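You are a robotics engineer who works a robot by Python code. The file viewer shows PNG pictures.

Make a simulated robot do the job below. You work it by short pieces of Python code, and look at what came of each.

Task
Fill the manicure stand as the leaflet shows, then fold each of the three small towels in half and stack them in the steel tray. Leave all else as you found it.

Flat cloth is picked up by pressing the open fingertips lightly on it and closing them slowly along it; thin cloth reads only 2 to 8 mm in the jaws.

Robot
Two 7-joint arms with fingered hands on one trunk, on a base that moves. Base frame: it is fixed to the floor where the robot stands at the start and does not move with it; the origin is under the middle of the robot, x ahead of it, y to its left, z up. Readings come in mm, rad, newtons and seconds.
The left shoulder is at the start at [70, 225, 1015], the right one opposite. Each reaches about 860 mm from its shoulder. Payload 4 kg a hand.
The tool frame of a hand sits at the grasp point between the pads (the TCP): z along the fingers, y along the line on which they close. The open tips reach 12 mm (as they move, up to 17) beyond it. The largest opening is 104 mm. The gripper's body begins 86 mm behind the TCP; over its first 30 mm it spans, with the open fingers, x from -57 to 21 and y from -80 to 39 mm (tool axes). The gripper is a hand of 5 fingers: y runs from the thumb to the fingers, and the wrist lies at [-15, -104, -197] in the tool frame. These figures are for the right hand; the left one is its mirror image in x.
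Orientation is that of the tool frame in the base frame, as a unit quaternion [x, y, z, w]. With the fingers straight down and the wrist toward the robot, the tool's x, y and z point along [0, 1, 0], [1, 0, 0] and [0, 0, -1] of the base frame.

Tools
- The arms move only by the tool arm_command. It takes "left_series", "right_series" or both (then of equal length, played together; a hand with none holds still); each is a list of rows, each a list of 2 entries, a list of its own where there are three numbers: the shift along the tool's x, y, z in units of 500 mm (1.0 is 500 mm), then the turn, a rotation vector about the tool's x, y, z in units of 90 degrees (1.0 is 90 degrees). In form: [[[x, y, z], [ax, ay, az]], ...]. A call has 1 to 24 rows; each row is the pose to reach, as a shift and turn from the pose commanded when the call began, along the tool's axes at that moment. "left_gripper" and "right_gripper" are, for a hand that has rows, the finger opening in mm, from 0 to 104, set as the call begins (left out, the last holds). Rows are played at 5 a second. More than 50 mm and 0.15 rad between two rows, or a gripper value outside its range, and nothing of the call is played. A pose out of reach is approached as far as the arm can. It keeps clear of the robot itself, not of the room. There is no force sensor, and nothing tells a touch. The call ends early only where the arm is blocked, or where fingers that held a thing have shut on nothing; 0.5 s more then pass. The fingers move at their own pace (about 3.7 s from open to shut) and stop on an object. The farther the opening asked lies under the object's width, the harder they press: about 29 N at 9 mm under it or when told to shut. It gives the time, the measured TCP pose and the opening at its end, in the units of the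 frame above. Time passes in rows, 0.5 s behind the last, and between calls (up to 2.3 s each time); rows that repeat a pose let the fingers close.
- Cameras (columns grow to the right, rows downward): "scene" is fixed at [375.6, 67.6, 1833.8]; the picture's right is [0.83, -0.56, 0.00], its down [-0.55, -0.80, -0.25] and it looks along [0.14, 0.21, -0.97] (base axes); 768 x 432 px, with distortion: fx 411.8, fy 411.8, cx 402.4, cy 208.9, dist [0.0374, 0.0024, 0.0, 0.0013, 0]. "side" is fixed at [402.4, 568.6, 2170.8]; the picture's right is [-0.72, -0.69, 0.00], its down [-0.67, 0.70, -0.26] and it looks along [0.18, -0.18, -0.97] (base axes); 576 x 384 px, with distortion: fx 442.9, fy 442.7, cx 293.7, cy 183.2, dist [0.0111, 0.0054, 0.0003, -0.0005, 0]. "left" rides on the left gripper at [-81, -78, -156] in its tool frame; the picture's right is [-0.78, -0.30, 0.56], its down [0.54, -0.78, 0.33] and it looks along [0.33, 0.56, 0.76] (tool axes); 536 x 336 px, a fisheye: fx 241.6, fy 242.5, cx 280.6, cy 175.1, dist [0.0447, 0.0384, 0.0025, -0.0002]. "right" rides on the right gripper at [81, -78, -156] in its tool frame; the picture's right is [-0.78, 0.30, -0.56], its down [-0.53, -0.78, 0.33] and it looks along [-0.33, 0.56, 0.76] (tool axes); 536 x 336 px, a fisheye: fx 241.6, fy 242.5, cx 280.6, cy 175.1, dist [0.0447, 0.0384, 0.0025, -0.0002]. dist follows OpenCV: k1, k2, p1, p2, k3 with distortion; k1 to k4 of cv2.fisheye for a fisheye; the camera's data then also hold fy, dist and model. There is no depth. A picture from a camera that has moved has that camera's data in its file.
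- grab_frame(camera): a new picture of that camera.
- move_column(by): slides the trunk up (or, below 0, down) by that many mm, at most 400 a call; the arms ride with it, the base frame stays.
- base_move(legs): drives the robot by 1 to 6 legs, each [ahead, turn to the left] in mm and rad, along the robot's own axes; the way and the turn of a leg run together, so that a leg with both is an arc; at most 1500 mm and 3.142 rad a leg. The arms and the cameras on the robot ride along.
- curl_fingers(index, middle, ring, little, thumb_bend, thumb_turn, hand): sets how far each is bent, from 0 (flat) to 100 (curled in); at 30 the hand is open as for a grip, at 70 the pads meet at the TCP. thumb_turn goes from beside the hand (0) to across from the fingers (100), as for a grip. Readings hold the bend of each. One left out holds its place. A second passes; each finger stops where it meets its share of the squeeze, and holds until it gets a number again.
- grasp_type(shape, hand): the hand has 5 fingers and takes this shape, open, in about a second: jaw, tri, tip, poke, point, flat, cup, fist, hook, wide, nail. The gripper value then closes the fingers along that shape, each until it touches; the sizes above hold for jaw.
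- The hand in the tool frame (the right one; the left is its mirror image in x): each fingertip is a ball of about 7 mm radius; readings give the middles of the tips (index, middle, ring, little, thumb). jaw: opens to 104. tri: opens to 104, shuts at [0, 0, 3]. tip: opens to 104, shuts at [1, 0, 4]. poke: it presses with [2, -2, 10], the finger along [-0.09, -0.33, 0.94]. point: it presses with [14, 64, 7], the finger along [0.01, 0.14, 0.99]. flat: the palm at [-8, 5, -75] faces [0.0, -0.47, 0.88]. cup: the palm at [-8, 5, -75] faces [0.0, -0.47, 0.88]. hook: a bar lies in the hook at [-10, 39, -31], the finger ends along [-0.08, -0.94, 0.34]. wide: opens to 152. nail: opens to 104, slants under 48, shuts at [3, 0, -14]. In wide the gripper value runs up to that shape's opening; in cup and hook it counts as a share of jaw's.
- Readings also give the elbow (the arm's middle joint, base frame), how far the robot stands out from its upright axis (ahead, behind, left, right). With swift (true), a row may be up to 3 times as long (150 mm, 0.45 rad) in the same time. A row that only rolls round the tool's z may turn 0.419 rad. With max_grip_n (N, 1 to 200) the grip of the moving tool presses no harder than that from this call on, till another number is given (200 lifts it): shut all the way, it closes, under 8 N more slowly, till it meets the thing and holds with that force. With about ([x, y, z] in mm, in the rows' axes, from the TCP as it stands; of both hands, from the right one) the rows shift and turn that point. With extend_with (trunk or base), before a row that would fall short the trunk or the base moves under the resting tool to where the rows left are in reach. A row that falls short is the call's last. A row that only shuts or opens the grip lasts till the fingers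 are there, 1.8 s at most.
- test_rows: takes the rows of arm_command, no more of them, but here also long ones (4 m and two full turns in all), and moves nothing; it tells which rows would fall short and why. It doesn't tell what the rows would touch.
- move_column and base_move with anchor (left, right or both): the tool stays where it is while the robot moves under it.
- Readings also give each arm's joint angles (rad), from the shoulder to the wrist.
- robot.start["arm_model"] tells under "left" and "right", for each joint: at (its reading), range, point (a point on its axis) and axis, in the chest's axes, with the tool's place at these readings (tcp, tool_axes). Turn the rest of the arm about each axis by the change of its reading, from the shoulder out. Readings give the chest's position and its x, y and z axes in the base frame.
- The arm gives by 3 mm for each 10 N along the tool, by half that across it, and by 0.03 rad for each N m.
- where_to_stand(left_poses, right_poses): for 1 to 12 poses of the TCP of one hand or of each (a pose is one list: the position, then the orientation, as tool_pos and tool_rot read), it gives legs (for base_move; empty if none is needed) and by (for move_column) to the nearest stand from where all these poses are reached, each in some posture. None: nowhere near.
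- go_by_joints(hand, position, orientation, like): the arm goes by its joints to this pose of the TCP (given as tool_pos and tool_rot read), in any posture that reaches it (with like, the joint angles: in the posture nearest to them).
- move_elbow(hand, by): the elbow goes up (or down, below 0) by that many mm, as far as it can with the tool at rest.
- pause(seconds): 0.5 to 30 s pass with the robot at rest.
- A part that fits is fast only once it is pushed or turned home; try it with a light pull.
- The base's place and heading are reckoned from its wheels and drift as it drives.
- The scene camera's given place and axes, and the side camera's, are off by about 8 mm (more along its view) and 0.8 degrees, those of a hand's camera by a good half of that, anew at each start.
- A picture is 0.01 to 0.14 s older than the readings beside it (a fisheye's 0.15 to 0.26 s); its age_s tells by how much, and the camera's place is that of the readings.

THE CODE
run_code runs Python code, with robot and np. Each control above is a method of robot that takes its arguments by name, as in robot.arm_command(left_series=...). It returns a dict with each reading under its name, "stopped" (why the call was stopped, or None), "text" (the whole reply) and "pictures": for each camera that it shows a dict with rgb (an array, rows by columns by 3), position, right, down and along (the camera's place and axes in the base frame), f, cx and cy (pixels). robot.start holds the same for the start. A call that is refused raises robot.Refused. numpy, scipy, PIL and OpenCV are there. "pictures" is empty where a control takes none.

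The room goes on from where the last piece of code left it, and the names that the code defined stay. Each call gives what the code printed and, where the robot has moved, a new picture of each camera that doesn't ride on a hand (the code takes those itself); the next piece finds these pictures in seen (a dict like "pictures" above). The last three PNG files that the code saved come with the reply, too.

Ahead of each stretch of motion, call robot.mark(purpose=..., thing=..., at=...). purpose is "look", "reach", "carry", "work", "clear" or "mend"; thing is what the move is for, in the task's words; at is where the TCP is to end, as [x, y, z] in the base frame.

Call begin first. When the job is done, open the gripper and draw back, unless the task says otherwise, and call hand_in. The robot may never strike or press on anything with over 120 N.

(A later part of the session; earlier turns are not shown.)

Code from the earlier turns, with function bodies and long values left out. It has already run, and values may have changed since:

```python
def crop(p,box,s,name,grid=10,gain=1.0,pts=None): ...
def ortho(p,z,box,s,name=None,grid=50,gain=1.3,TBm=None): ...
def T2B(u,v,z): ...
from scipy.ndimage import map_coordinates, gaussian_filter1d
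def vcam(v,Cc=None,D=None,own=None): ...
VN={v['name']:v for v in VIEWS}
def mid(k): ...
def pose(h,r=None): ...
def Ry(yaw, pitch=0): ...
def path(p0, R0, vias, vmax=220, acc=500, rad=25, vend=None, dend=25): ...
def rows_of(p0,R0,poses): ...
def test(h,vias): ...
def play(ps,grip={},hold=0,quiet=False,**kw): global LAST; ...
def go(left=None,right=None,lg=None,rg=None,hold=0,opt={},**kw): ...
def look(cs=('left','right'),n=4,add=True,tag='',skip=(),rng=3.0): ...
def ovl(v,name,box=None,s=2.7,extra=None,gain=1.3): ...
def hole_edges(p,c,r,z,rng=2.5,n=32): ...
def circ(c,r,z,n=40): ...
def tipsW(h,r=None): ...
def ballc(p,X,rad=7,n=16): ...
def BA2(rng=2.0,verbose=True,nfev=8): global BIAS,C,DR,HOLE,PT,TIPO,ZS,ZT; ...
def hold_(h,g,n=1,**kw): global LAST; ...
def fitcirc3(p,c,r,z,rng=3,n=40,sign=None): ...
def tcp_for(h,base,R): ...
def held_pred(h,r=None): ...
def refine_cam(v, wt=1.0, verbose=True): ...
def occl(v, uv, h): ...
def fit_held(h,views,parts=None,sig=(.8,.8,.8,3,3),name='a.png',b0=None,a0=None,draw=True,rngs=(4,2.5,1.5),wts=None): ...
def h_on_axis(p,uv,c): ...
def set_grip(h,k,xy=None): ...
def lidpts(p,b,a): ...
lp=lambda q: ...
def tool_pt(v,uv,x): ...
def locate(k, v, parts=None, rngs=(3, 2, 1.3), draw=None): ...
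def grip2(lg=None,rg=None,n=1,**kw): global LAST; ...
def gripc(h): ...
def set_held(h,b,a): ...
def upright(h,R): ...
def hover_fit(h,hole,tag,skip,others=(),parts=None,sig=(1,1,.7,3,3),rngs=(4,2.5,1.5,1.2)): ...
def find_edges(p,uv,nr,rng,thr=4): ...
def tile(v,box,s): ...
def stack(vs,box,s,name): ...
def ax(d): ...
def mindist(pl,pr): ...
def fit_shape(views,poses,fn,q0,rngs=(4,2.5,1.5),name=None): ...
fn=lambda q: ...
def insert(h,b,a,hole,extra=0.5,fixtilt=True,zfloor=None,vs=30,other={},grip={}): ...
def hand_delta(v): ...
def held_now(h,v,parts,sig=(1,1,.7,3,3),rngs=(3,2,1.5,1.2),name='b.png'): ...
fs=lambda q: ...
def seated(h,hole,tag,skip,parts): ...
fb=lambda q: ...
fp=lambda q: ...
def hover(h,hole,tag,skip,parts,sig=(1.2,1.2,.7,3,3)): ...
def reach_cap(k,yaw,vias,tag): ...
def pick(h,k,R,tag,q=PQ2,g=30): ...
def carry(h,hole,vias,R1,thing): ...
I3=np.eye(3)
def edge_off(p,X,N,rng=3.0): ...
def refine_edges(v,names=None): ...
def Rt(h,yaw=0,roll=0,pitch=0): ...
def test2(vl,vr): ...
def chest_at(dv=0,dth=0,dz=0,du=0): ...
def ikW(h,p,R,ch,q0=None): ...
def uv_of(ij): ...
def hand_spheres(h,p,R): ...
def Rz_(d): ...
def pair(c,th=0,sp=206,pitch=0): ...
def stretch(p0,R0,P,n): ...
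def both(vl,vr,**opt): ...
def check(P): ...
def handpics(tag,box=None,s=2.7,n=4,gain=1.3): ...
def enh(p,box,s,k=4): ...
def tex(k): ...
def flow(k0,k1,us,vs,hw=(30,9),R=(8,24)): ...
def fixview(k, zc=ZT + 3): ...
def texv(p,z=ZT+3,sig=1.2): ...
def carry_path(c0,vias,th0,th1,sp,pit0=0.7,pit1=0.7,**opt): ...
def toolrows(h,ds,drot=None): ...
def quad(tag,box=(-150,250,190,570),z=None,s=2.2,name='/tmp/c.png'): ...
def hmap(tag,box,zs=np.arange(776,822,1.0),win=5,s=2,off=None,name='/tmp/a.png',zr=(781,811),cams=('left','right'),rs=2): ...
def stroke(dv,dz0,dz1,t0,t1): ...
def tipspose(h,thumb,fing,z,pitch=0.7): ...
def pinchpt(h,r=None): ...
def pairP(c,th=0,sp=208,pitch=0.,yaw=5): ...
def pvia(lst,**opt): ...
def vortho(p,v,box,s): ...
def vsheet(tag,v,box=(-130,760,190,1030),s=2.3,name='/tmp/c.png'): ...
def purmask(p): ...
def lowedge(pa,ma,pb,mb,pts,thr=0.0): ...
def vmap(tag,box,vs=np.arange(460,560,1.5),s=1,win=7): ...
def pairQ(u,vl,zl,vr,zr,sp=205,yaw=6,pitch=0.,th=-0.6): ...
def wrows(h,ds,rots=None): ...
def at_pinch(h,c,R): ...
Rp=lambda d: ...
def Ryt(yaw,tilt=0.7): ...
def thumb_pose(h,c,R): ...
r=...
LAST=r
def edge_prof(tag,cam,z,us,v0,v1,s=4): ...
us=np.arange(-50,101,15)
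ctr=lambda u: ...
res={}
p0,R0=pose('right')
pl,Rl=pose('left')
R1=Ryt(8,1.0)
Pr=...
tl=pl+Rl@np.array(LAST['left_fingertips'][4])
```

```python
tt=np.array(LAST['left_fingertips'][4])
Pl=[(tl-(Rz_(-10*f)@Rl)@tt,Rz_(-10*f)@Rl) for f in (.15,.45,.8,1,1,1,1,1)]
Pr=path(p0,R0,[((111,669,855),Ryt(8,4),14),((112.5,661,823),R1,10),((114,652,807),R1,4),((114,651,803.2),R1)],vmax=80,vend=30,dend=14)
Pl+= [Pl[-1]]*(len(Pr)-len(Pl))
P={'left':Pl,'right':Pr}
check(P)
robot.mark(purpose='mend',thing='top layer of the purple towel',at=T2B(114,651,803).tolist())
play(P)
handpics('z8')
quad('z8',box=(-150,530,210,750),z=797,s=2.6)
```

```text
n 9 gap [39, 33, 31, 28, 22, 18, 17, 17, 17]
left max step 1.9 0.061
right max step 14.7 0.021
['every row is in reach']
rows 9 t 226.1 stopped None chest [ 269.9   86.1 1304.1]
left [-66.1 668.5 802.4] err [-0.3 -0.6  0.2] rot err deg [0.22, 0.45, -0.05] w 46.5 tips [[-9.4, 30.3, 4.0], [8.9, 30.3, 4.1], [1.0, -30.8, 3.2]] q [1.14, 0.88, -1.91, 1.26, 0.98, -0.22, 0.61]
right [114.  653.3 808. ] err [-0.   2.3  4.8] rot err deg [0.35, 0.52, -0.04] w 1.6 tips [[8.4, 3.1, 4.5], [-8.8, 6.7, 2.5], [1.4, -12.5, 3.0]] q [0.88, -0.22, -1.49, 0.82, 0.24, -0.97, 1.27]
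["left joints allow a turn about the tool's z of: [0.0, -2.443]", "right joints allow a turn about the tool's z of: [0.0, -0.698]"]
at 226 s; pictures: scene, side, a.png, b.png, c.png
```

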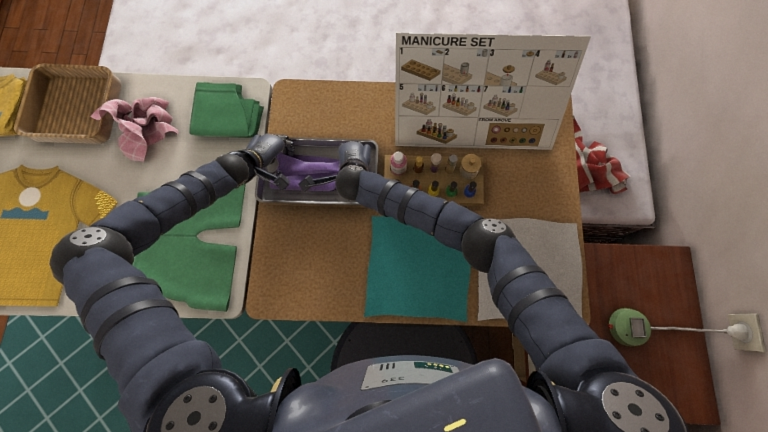

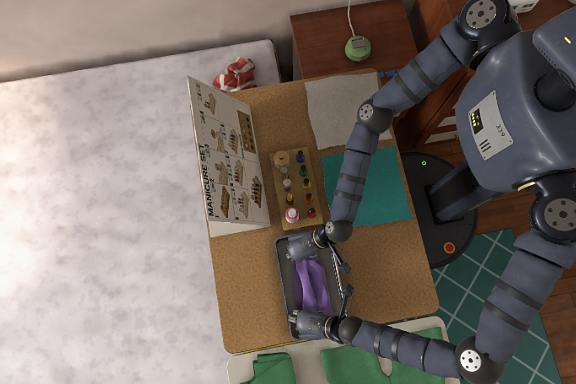

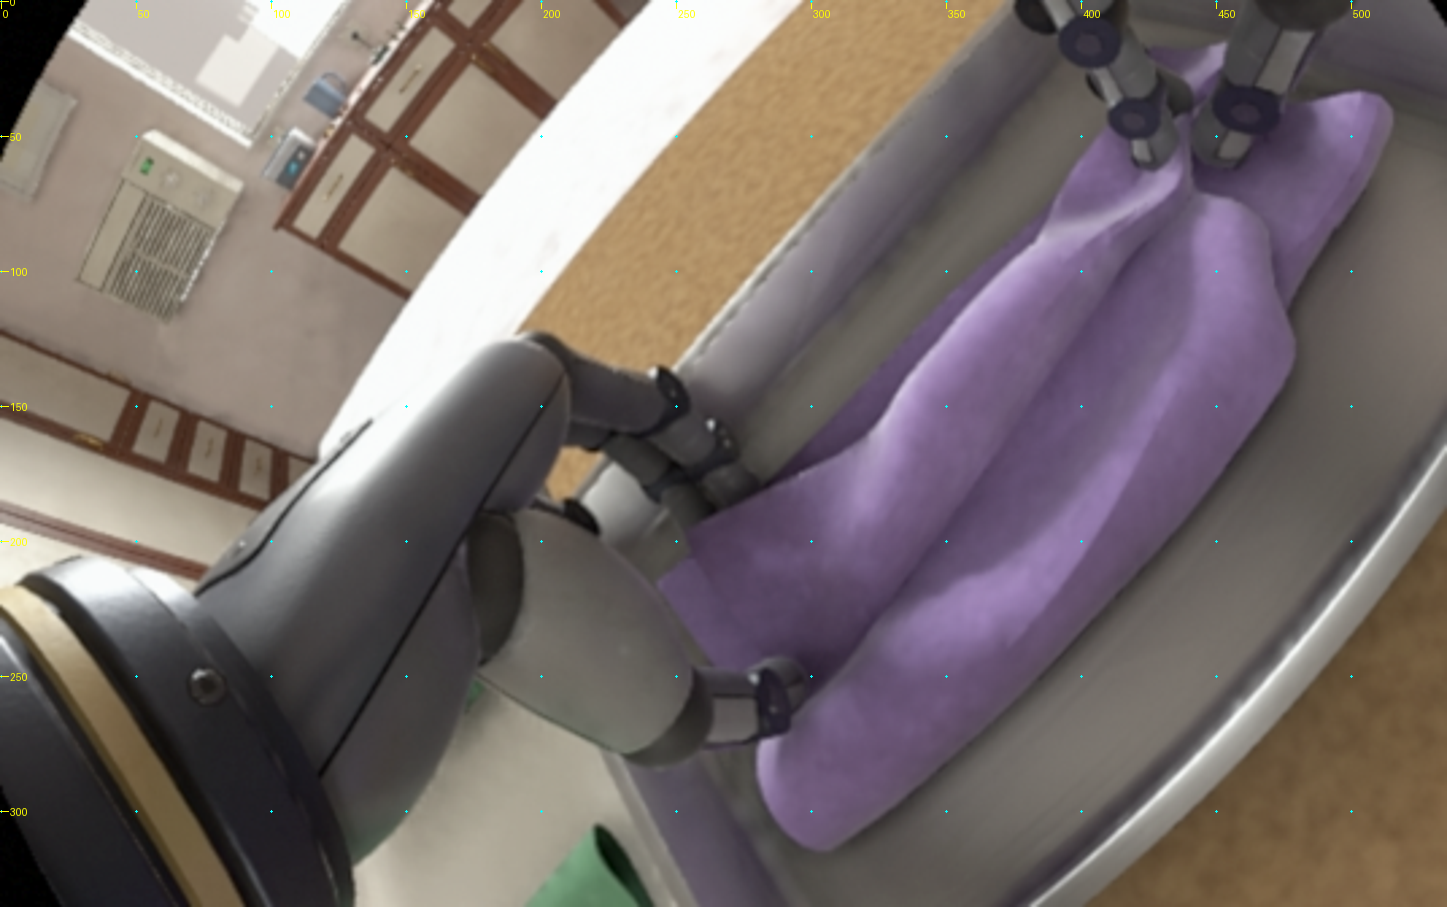

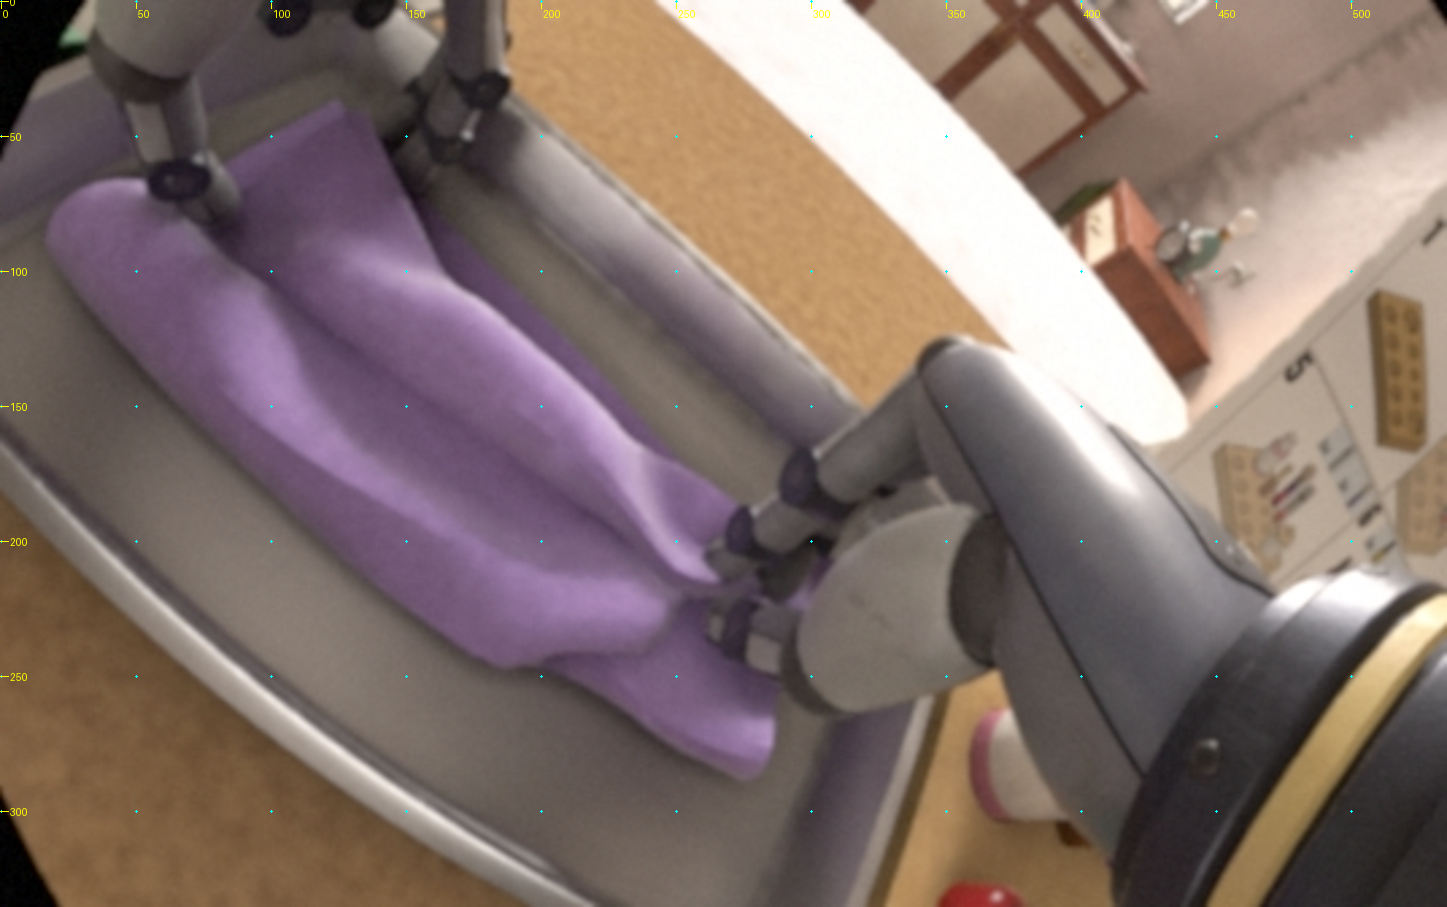

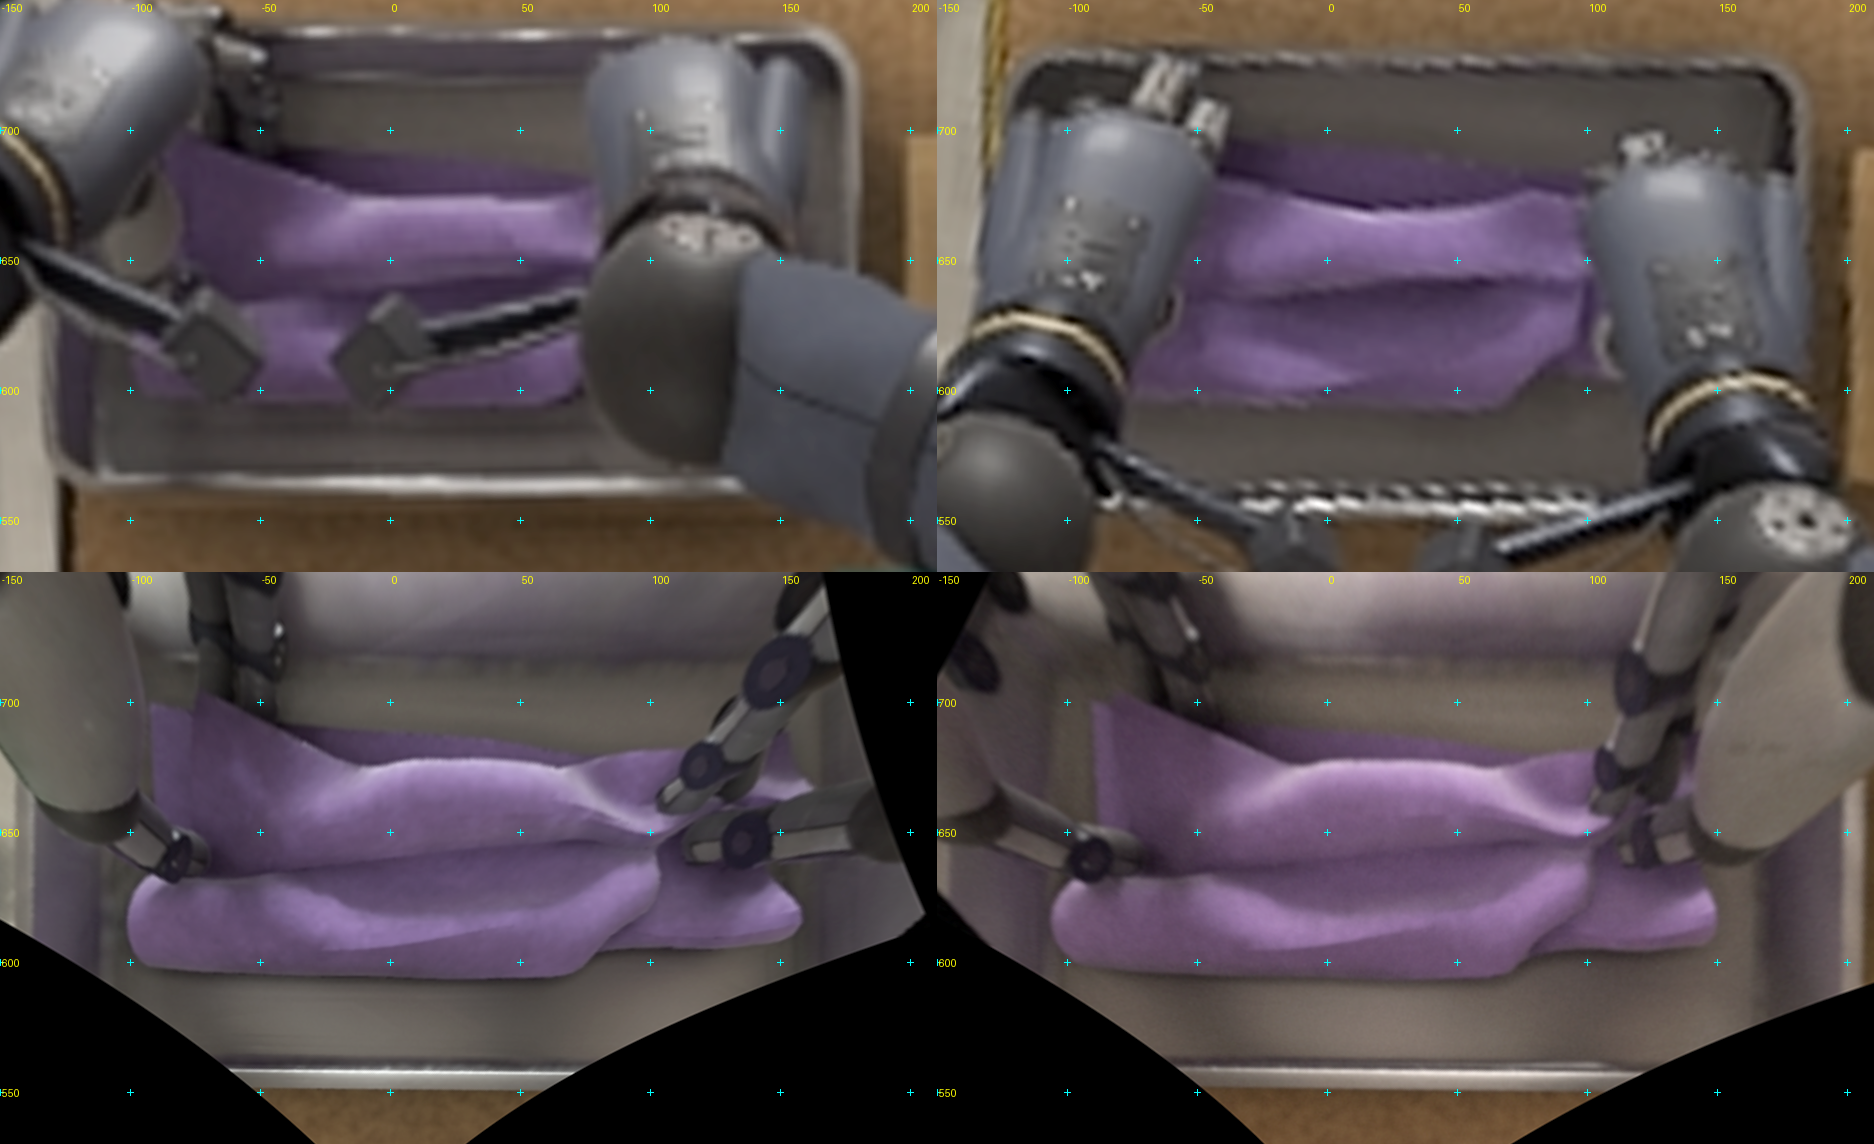

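```python
n=11
f=np.clip(np.arange(1,n+1)/10,0,1)
dz=[2.2,2.6,2.4,2.0,1.5,1.0,0.5,0,-0.5,-0.8,-0.8]
ds=[(3.5*x,-26*x+2*min(1,3*x),z) for x,z in zip(f,dz)]
dl=[(-9*x,0,0) for x in np.clip(np.arange(1,n+1)/6,0,1)]
robot.mark(purpose='mend',thing='pleats in the purple towel',at=T2B(117,627,803).tolist())
r=robot.arm_command(right_series=wrows('right',ds,[1.2*x for x in f]),left_series=wrows('left',dl),right_gripper=56); LAST=r
for h in ('left','right'): print(r['time'],r['stopped'],pose(h)[0],r[h+'_width'],[r[h+'_fingertips'][i] for i in (0,1,4)], np.degrees(np.arctan2(pose(h)[1][1,2],-pose(h)[1][2,2])))
handpics('z9')
quad('z9',box=(-150,530,210,750),z=797,s=2.6)
```

```text
228.7 None [-75.1 669.3 801.9] 47.4 [[-9.4, 30.3, 4.0], [8.9, 30.3, 4.1], [0.6, -32.0, 2.9]] 1.0539650511482412
228.7 None [118.6 627.5 802.8] 40.3 [[8.1, 28.8, 4.1], [-9.1, 29.0, 4.0], [-0.2, -22.0, 1.9]] 1.9796648814039057
at 229 s; pictures: scene, side, a.png, b.png, c.png
```

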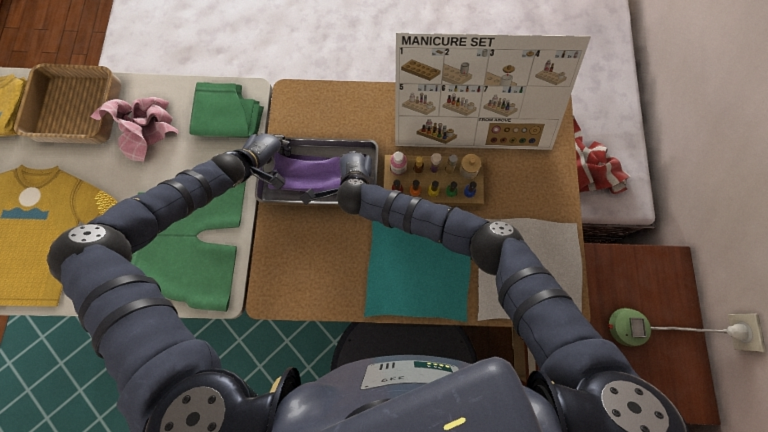

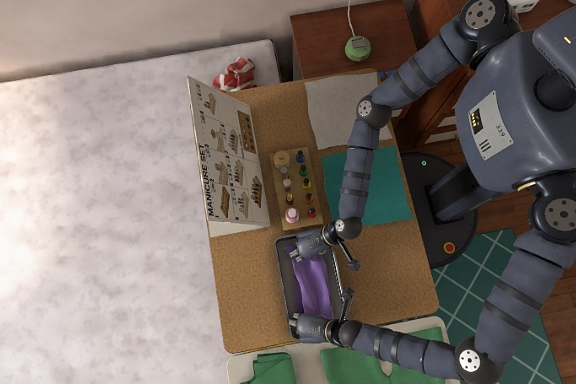

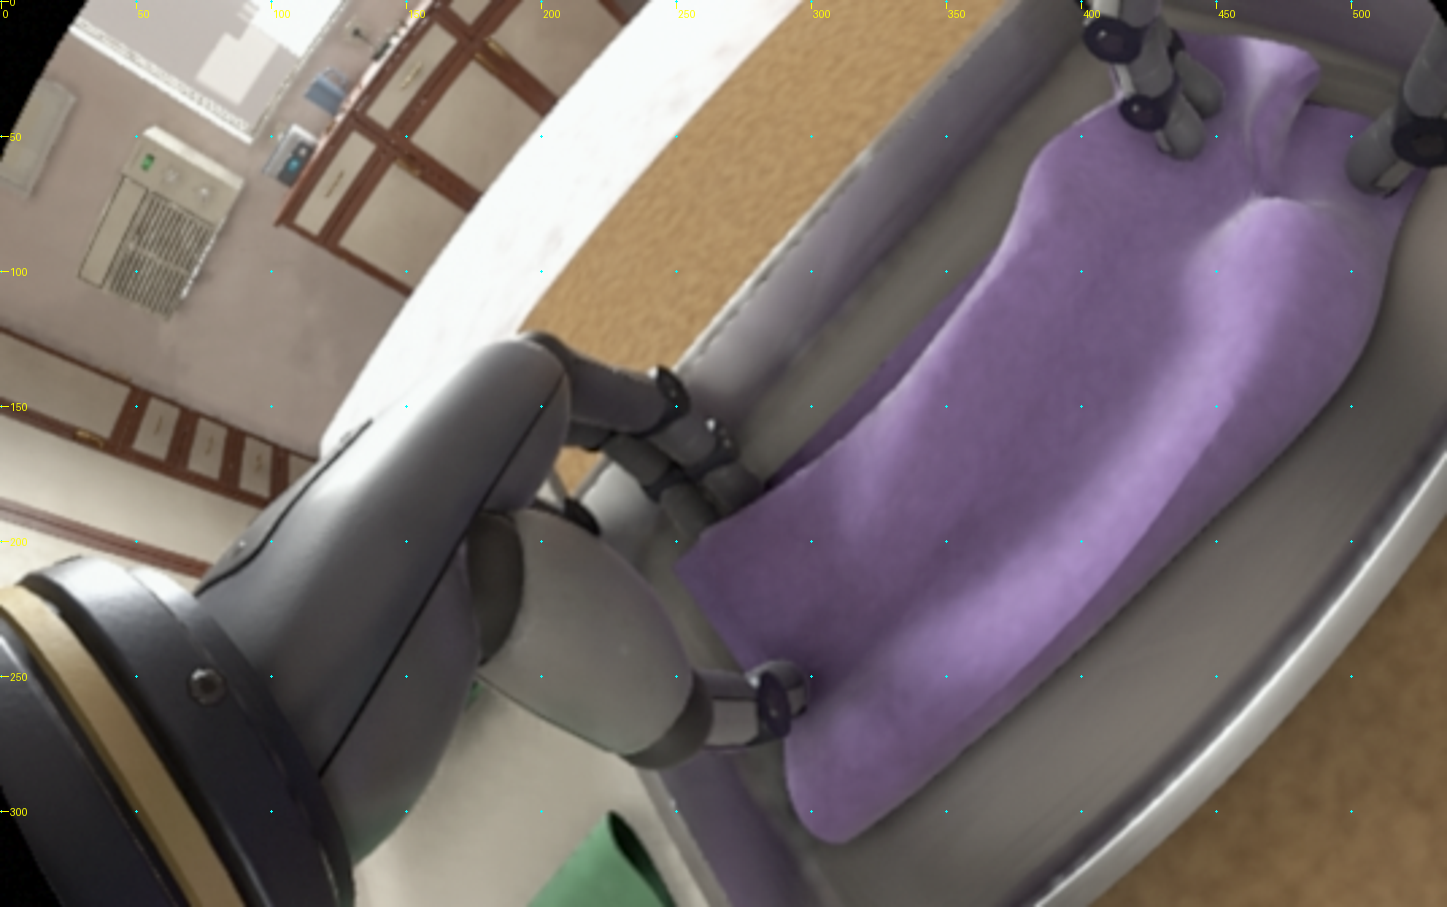

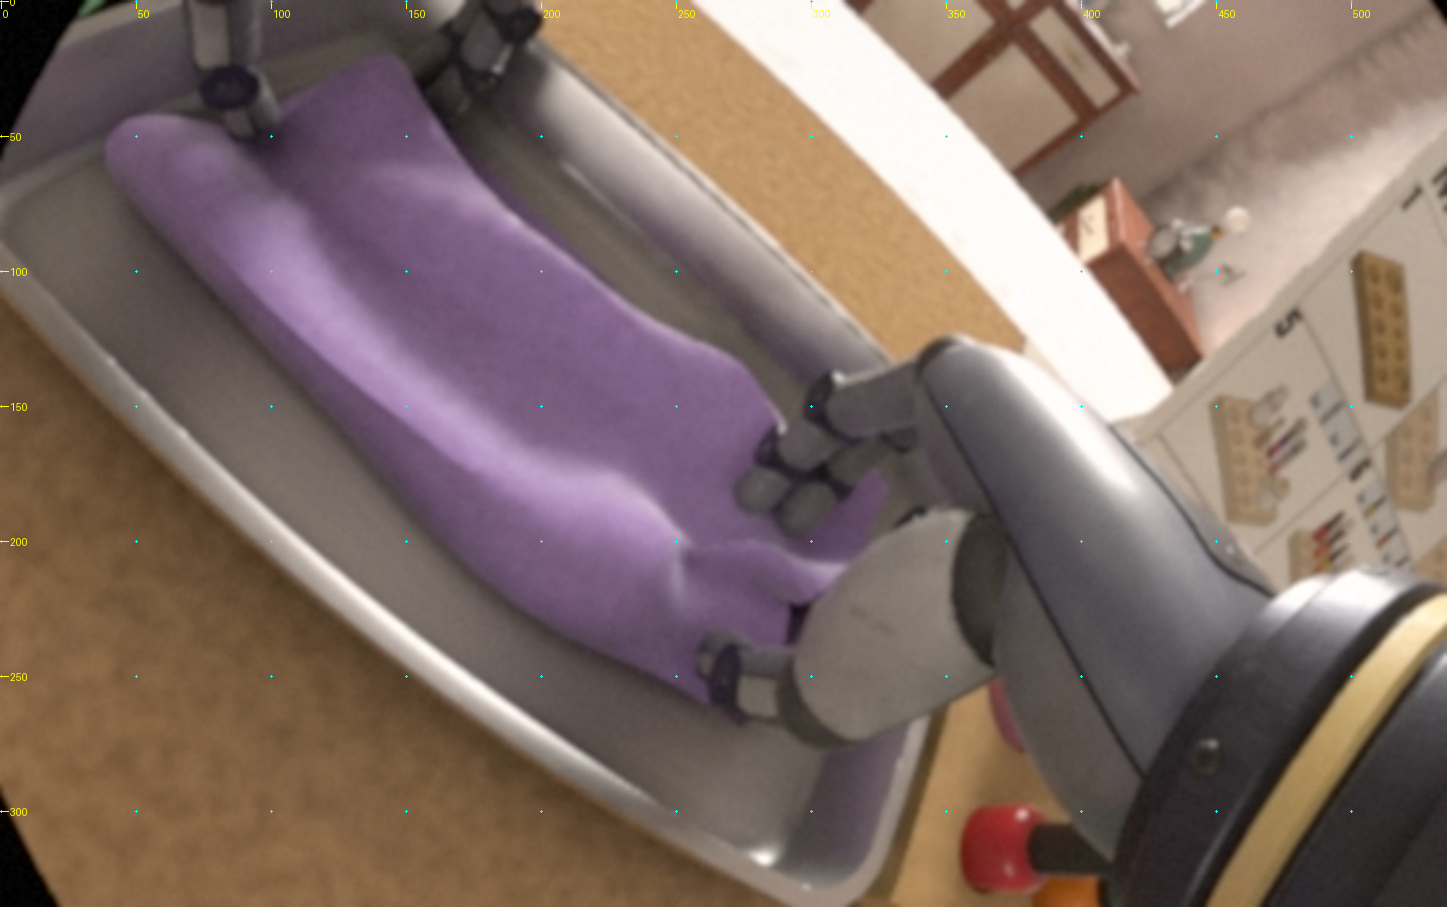

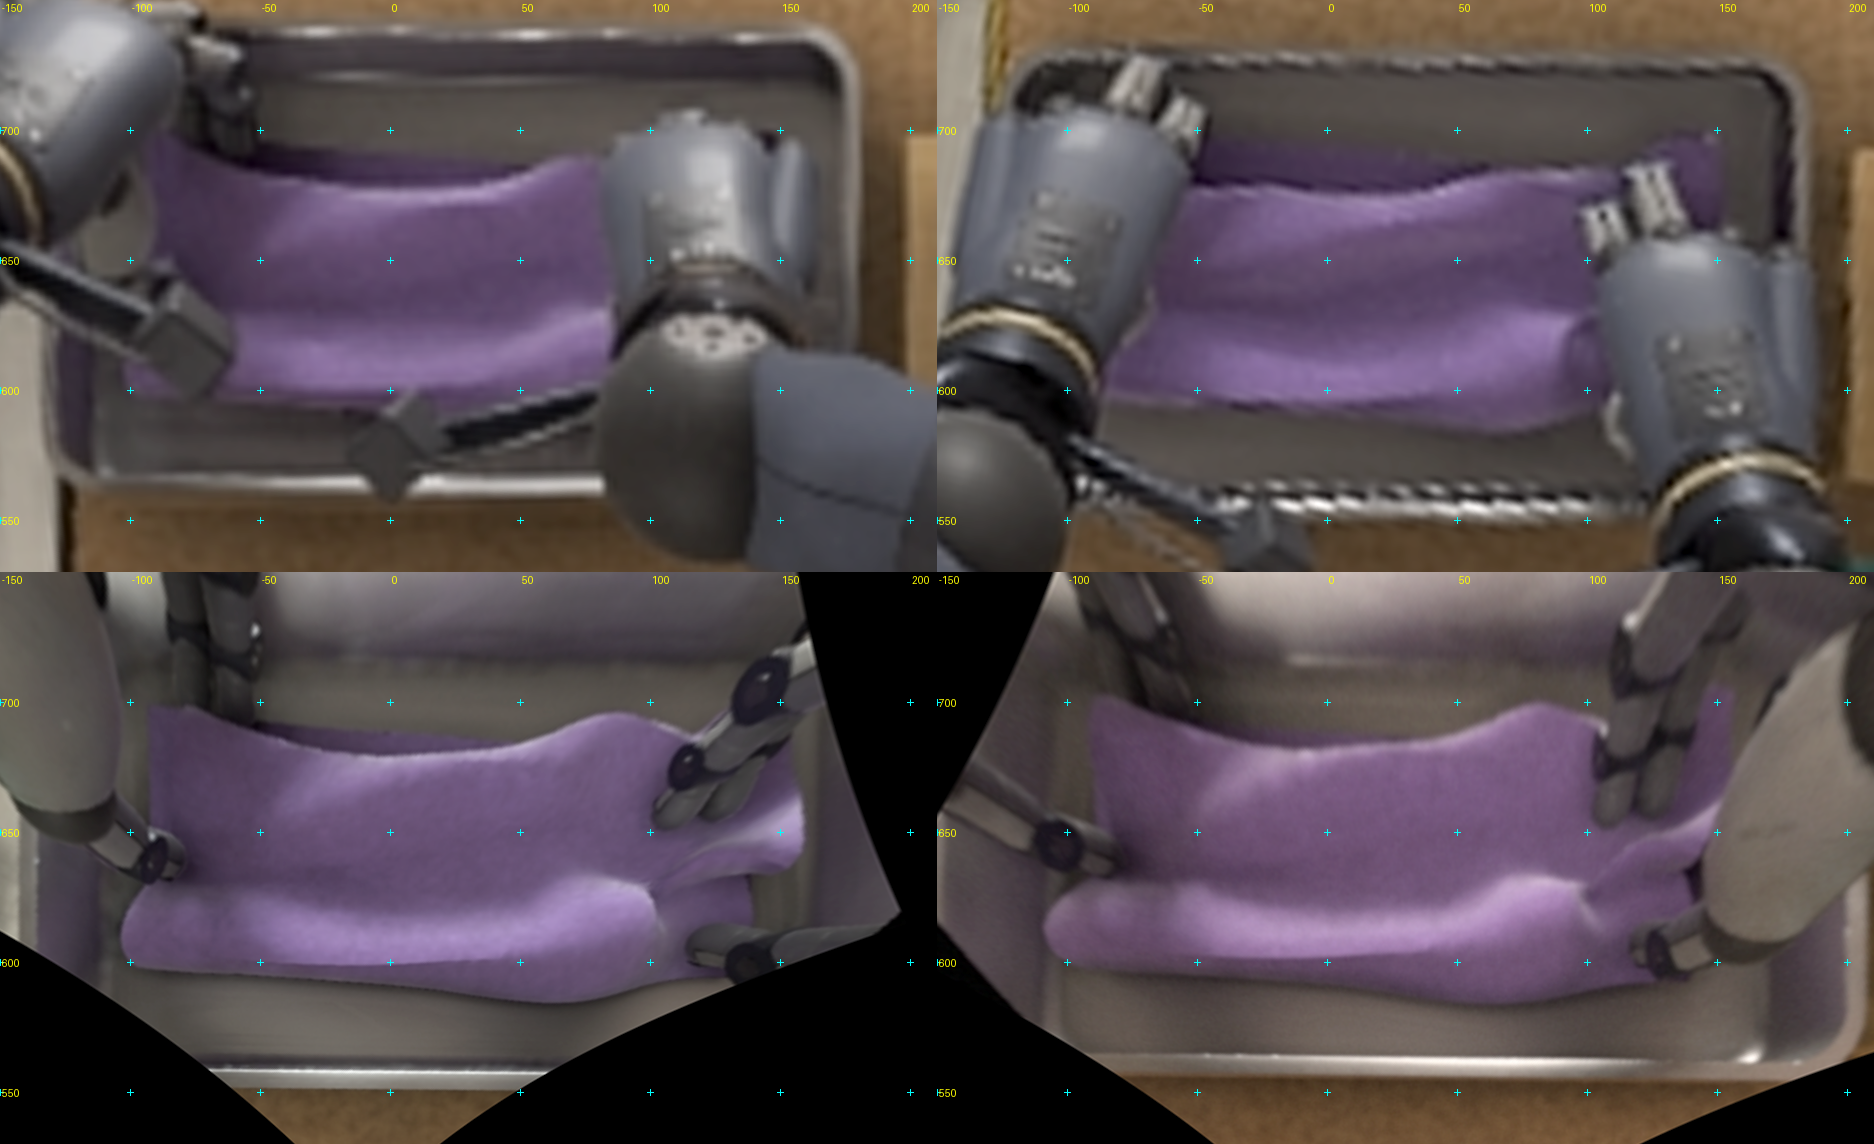

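```python
robot.mark(purpose='clear',thing='purple towel in the tray',at=T2B(121,620,840).tolist())
ds=[(0,0,0.7),(0,0,1.4),(0,0,2.5),(0,0,6),(1,-2,16),(2,-5,29),(3,-7,37)]
dl=[(0,0,0),(0,0,0),(0,0,1.5),(0,0,5),(0,-2,15),(0,-6,29),(0,-10,38)]
r=robot.arm_command(right_series=wrows('right',ds),left_series=wrows('left',dl)); LAST=r
for h in ('left','right'): print(r['time'],r['stopped'],pose(h)[0],r[h+'_width'],[r[h+'_fingertips'][i] for i in (0,1,4)])
handpics('y1')
quad('y1',box=(-150,530,210,750),z=797,s=2.6)
```

```text
231.1 None [-75.7 659.6 839.5] 47.1 [[-9.4, 30.3, 4.0], [8.9, 30.3, 4.1], [0.2, -31.3, 3.2]]
231.1 None [120.7 620.8 839.7] 54.9 [[9.8, 35.2, 3.7], [-9.4, 35.0, 4.1], [-0.4, -35.7, 3.4]]
at 231 s; pictures: scene, side, a.png, b.png, c.png
```

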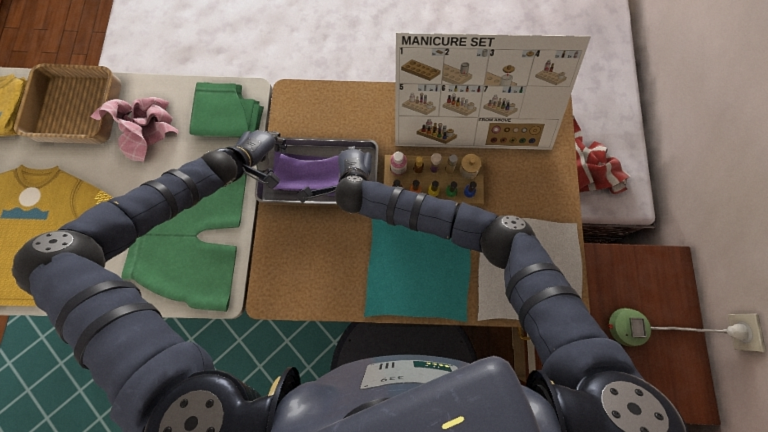

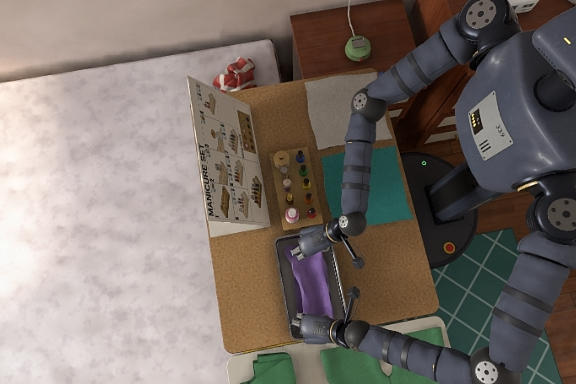

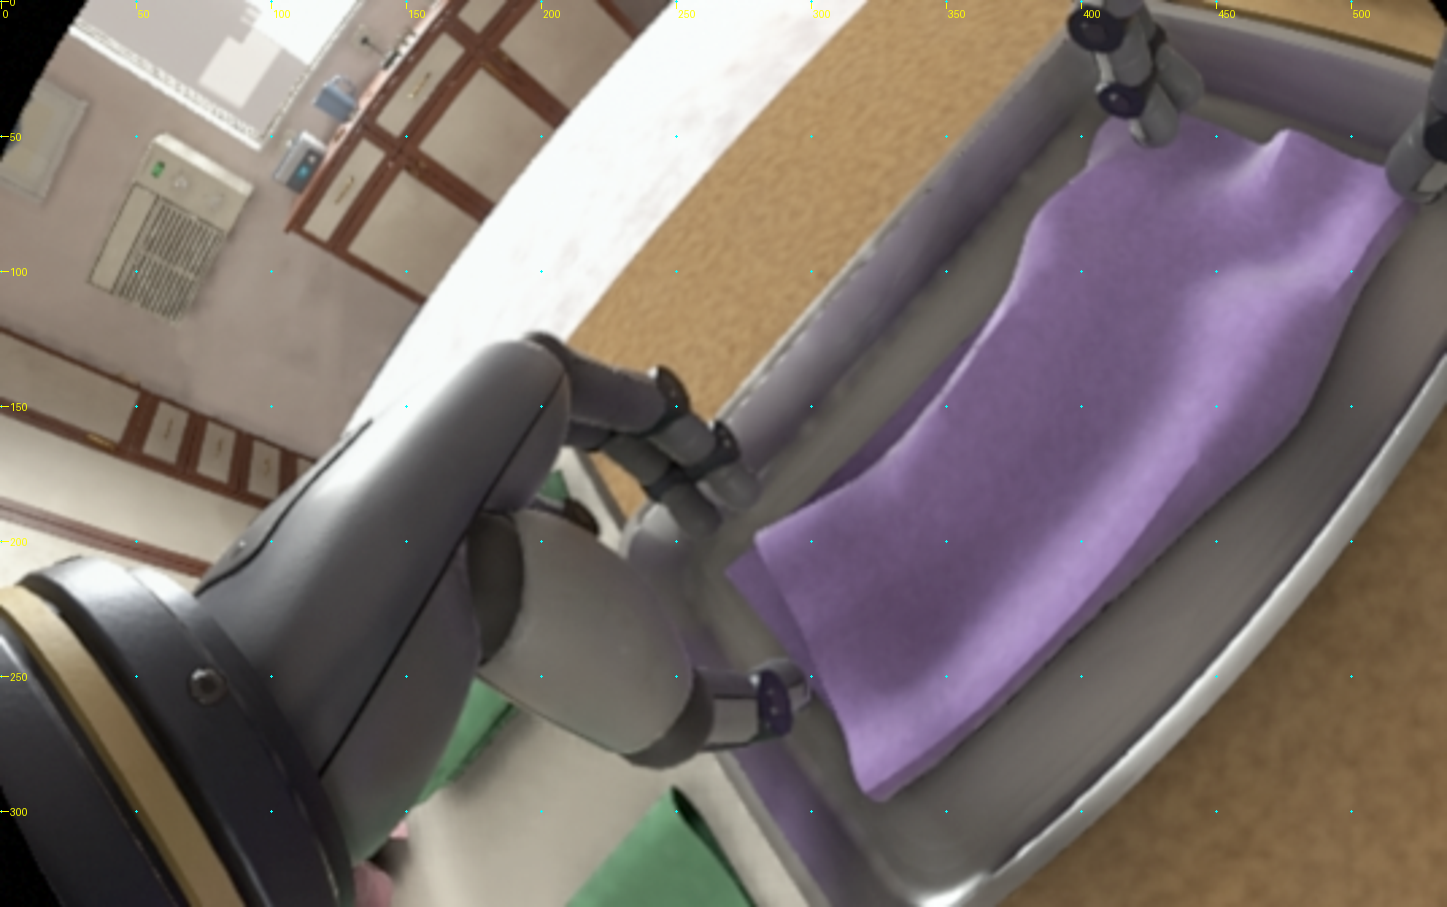

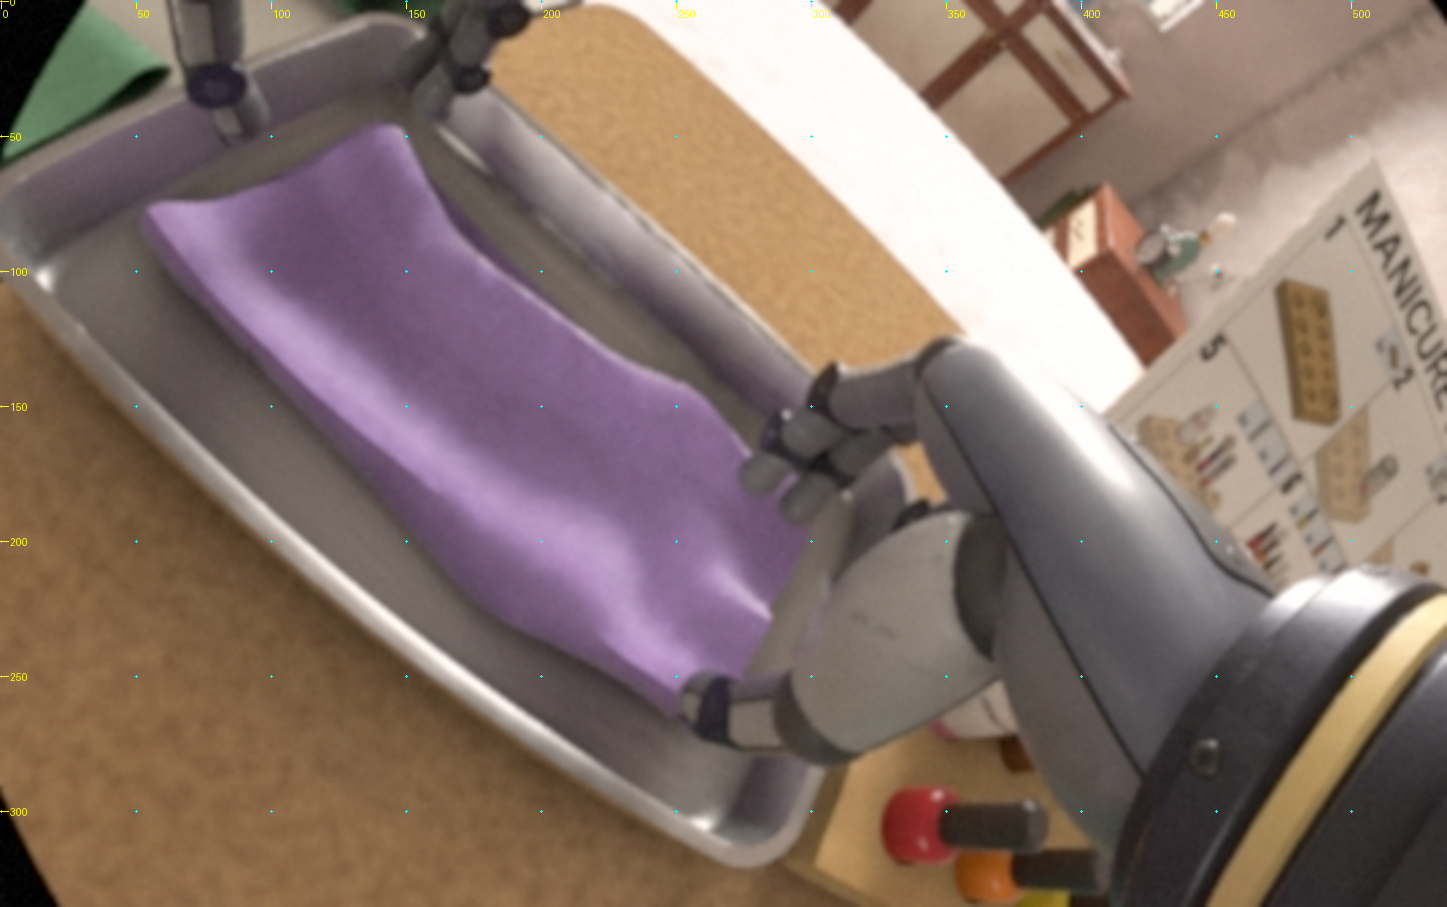

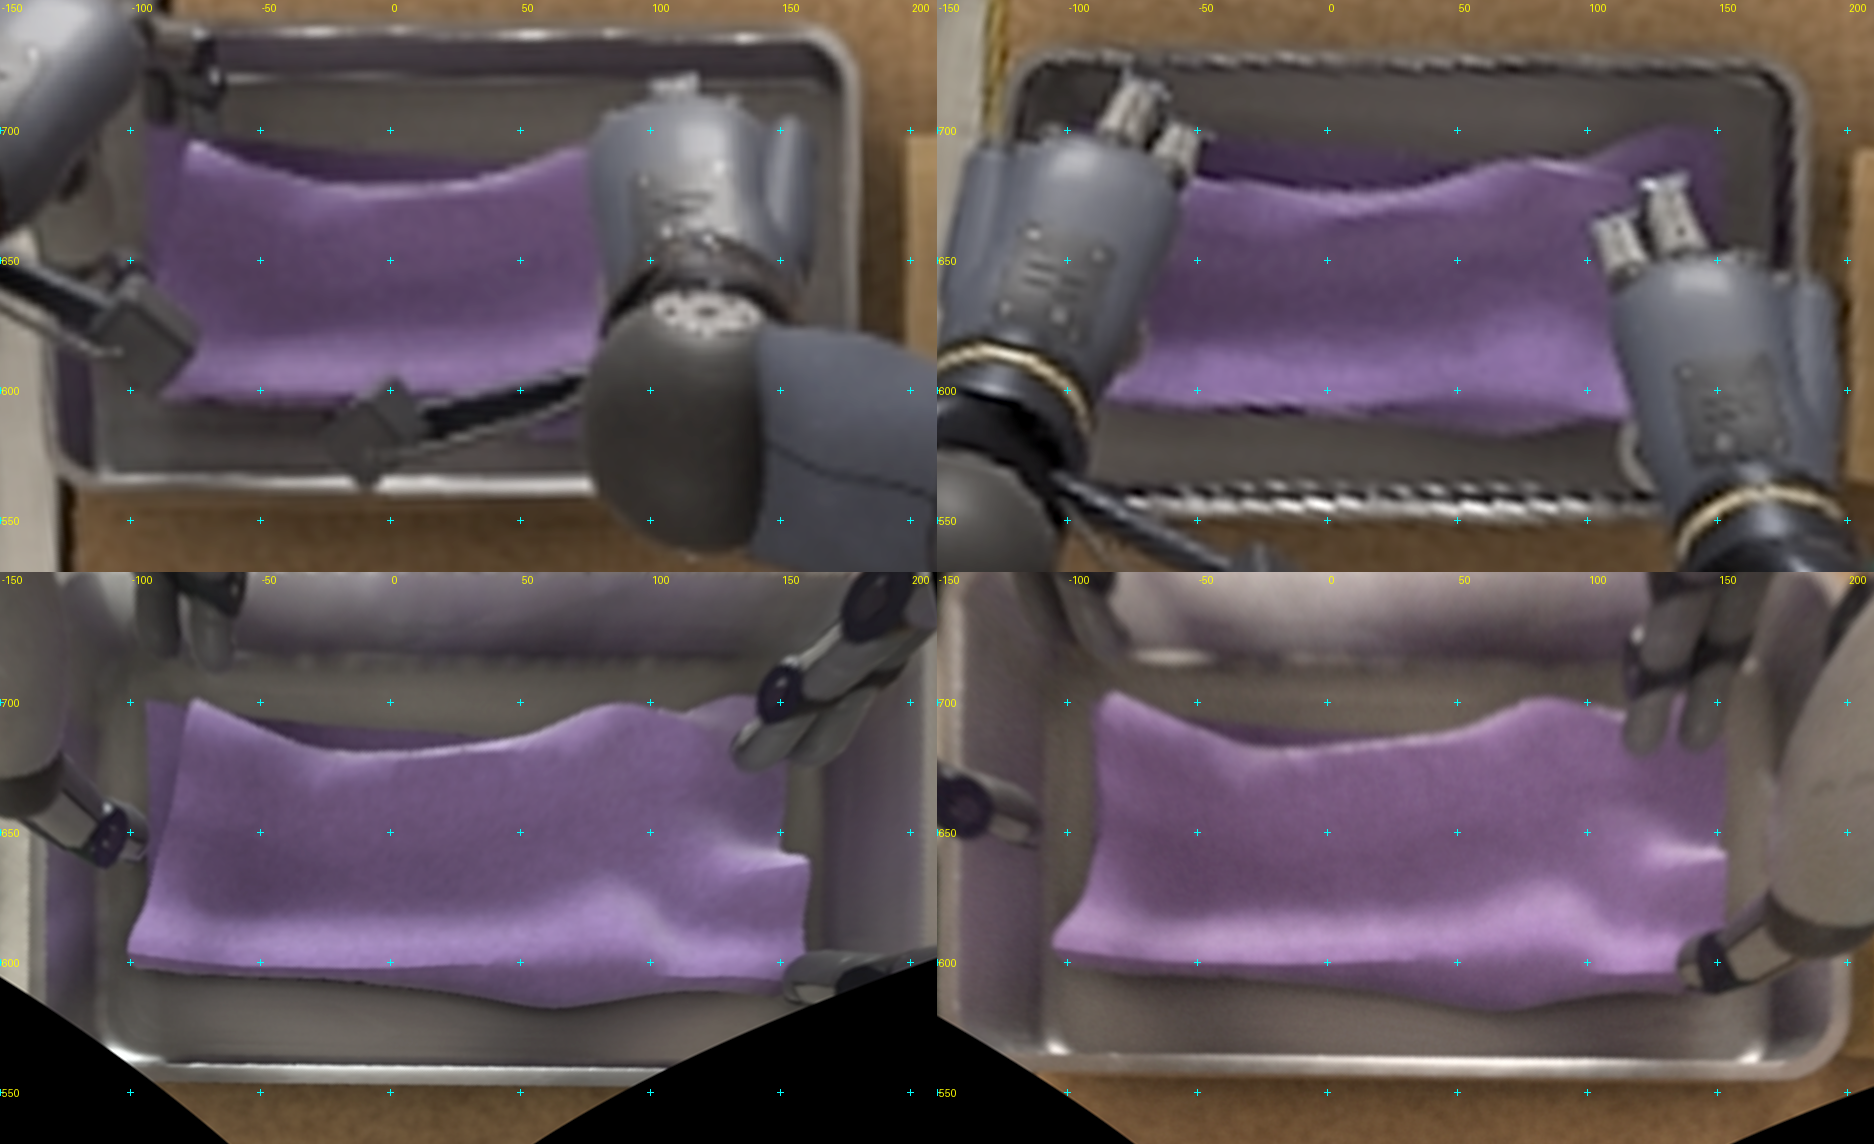

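```python
handpics('y1',n=12)
crop(vcam(VN['lefty1']),(250,120,390,310),8,'/tmp/a.png',grid=50,gain=1.2)
crop(vcam(VN['righty1']),(90,30,290,180),8,'/tmp/b.png',grid=50,gain=1.2)
look(['scene','side'],n=12,add=False,tag='y1')
ortho(vcam(VN['sceney1']),797,(-120,620,100,730),7,'/tmp/c.png',50,1.3,TBm=I3);
```

```text
at 231 s; pictures: a.png, b.png, c.png
```

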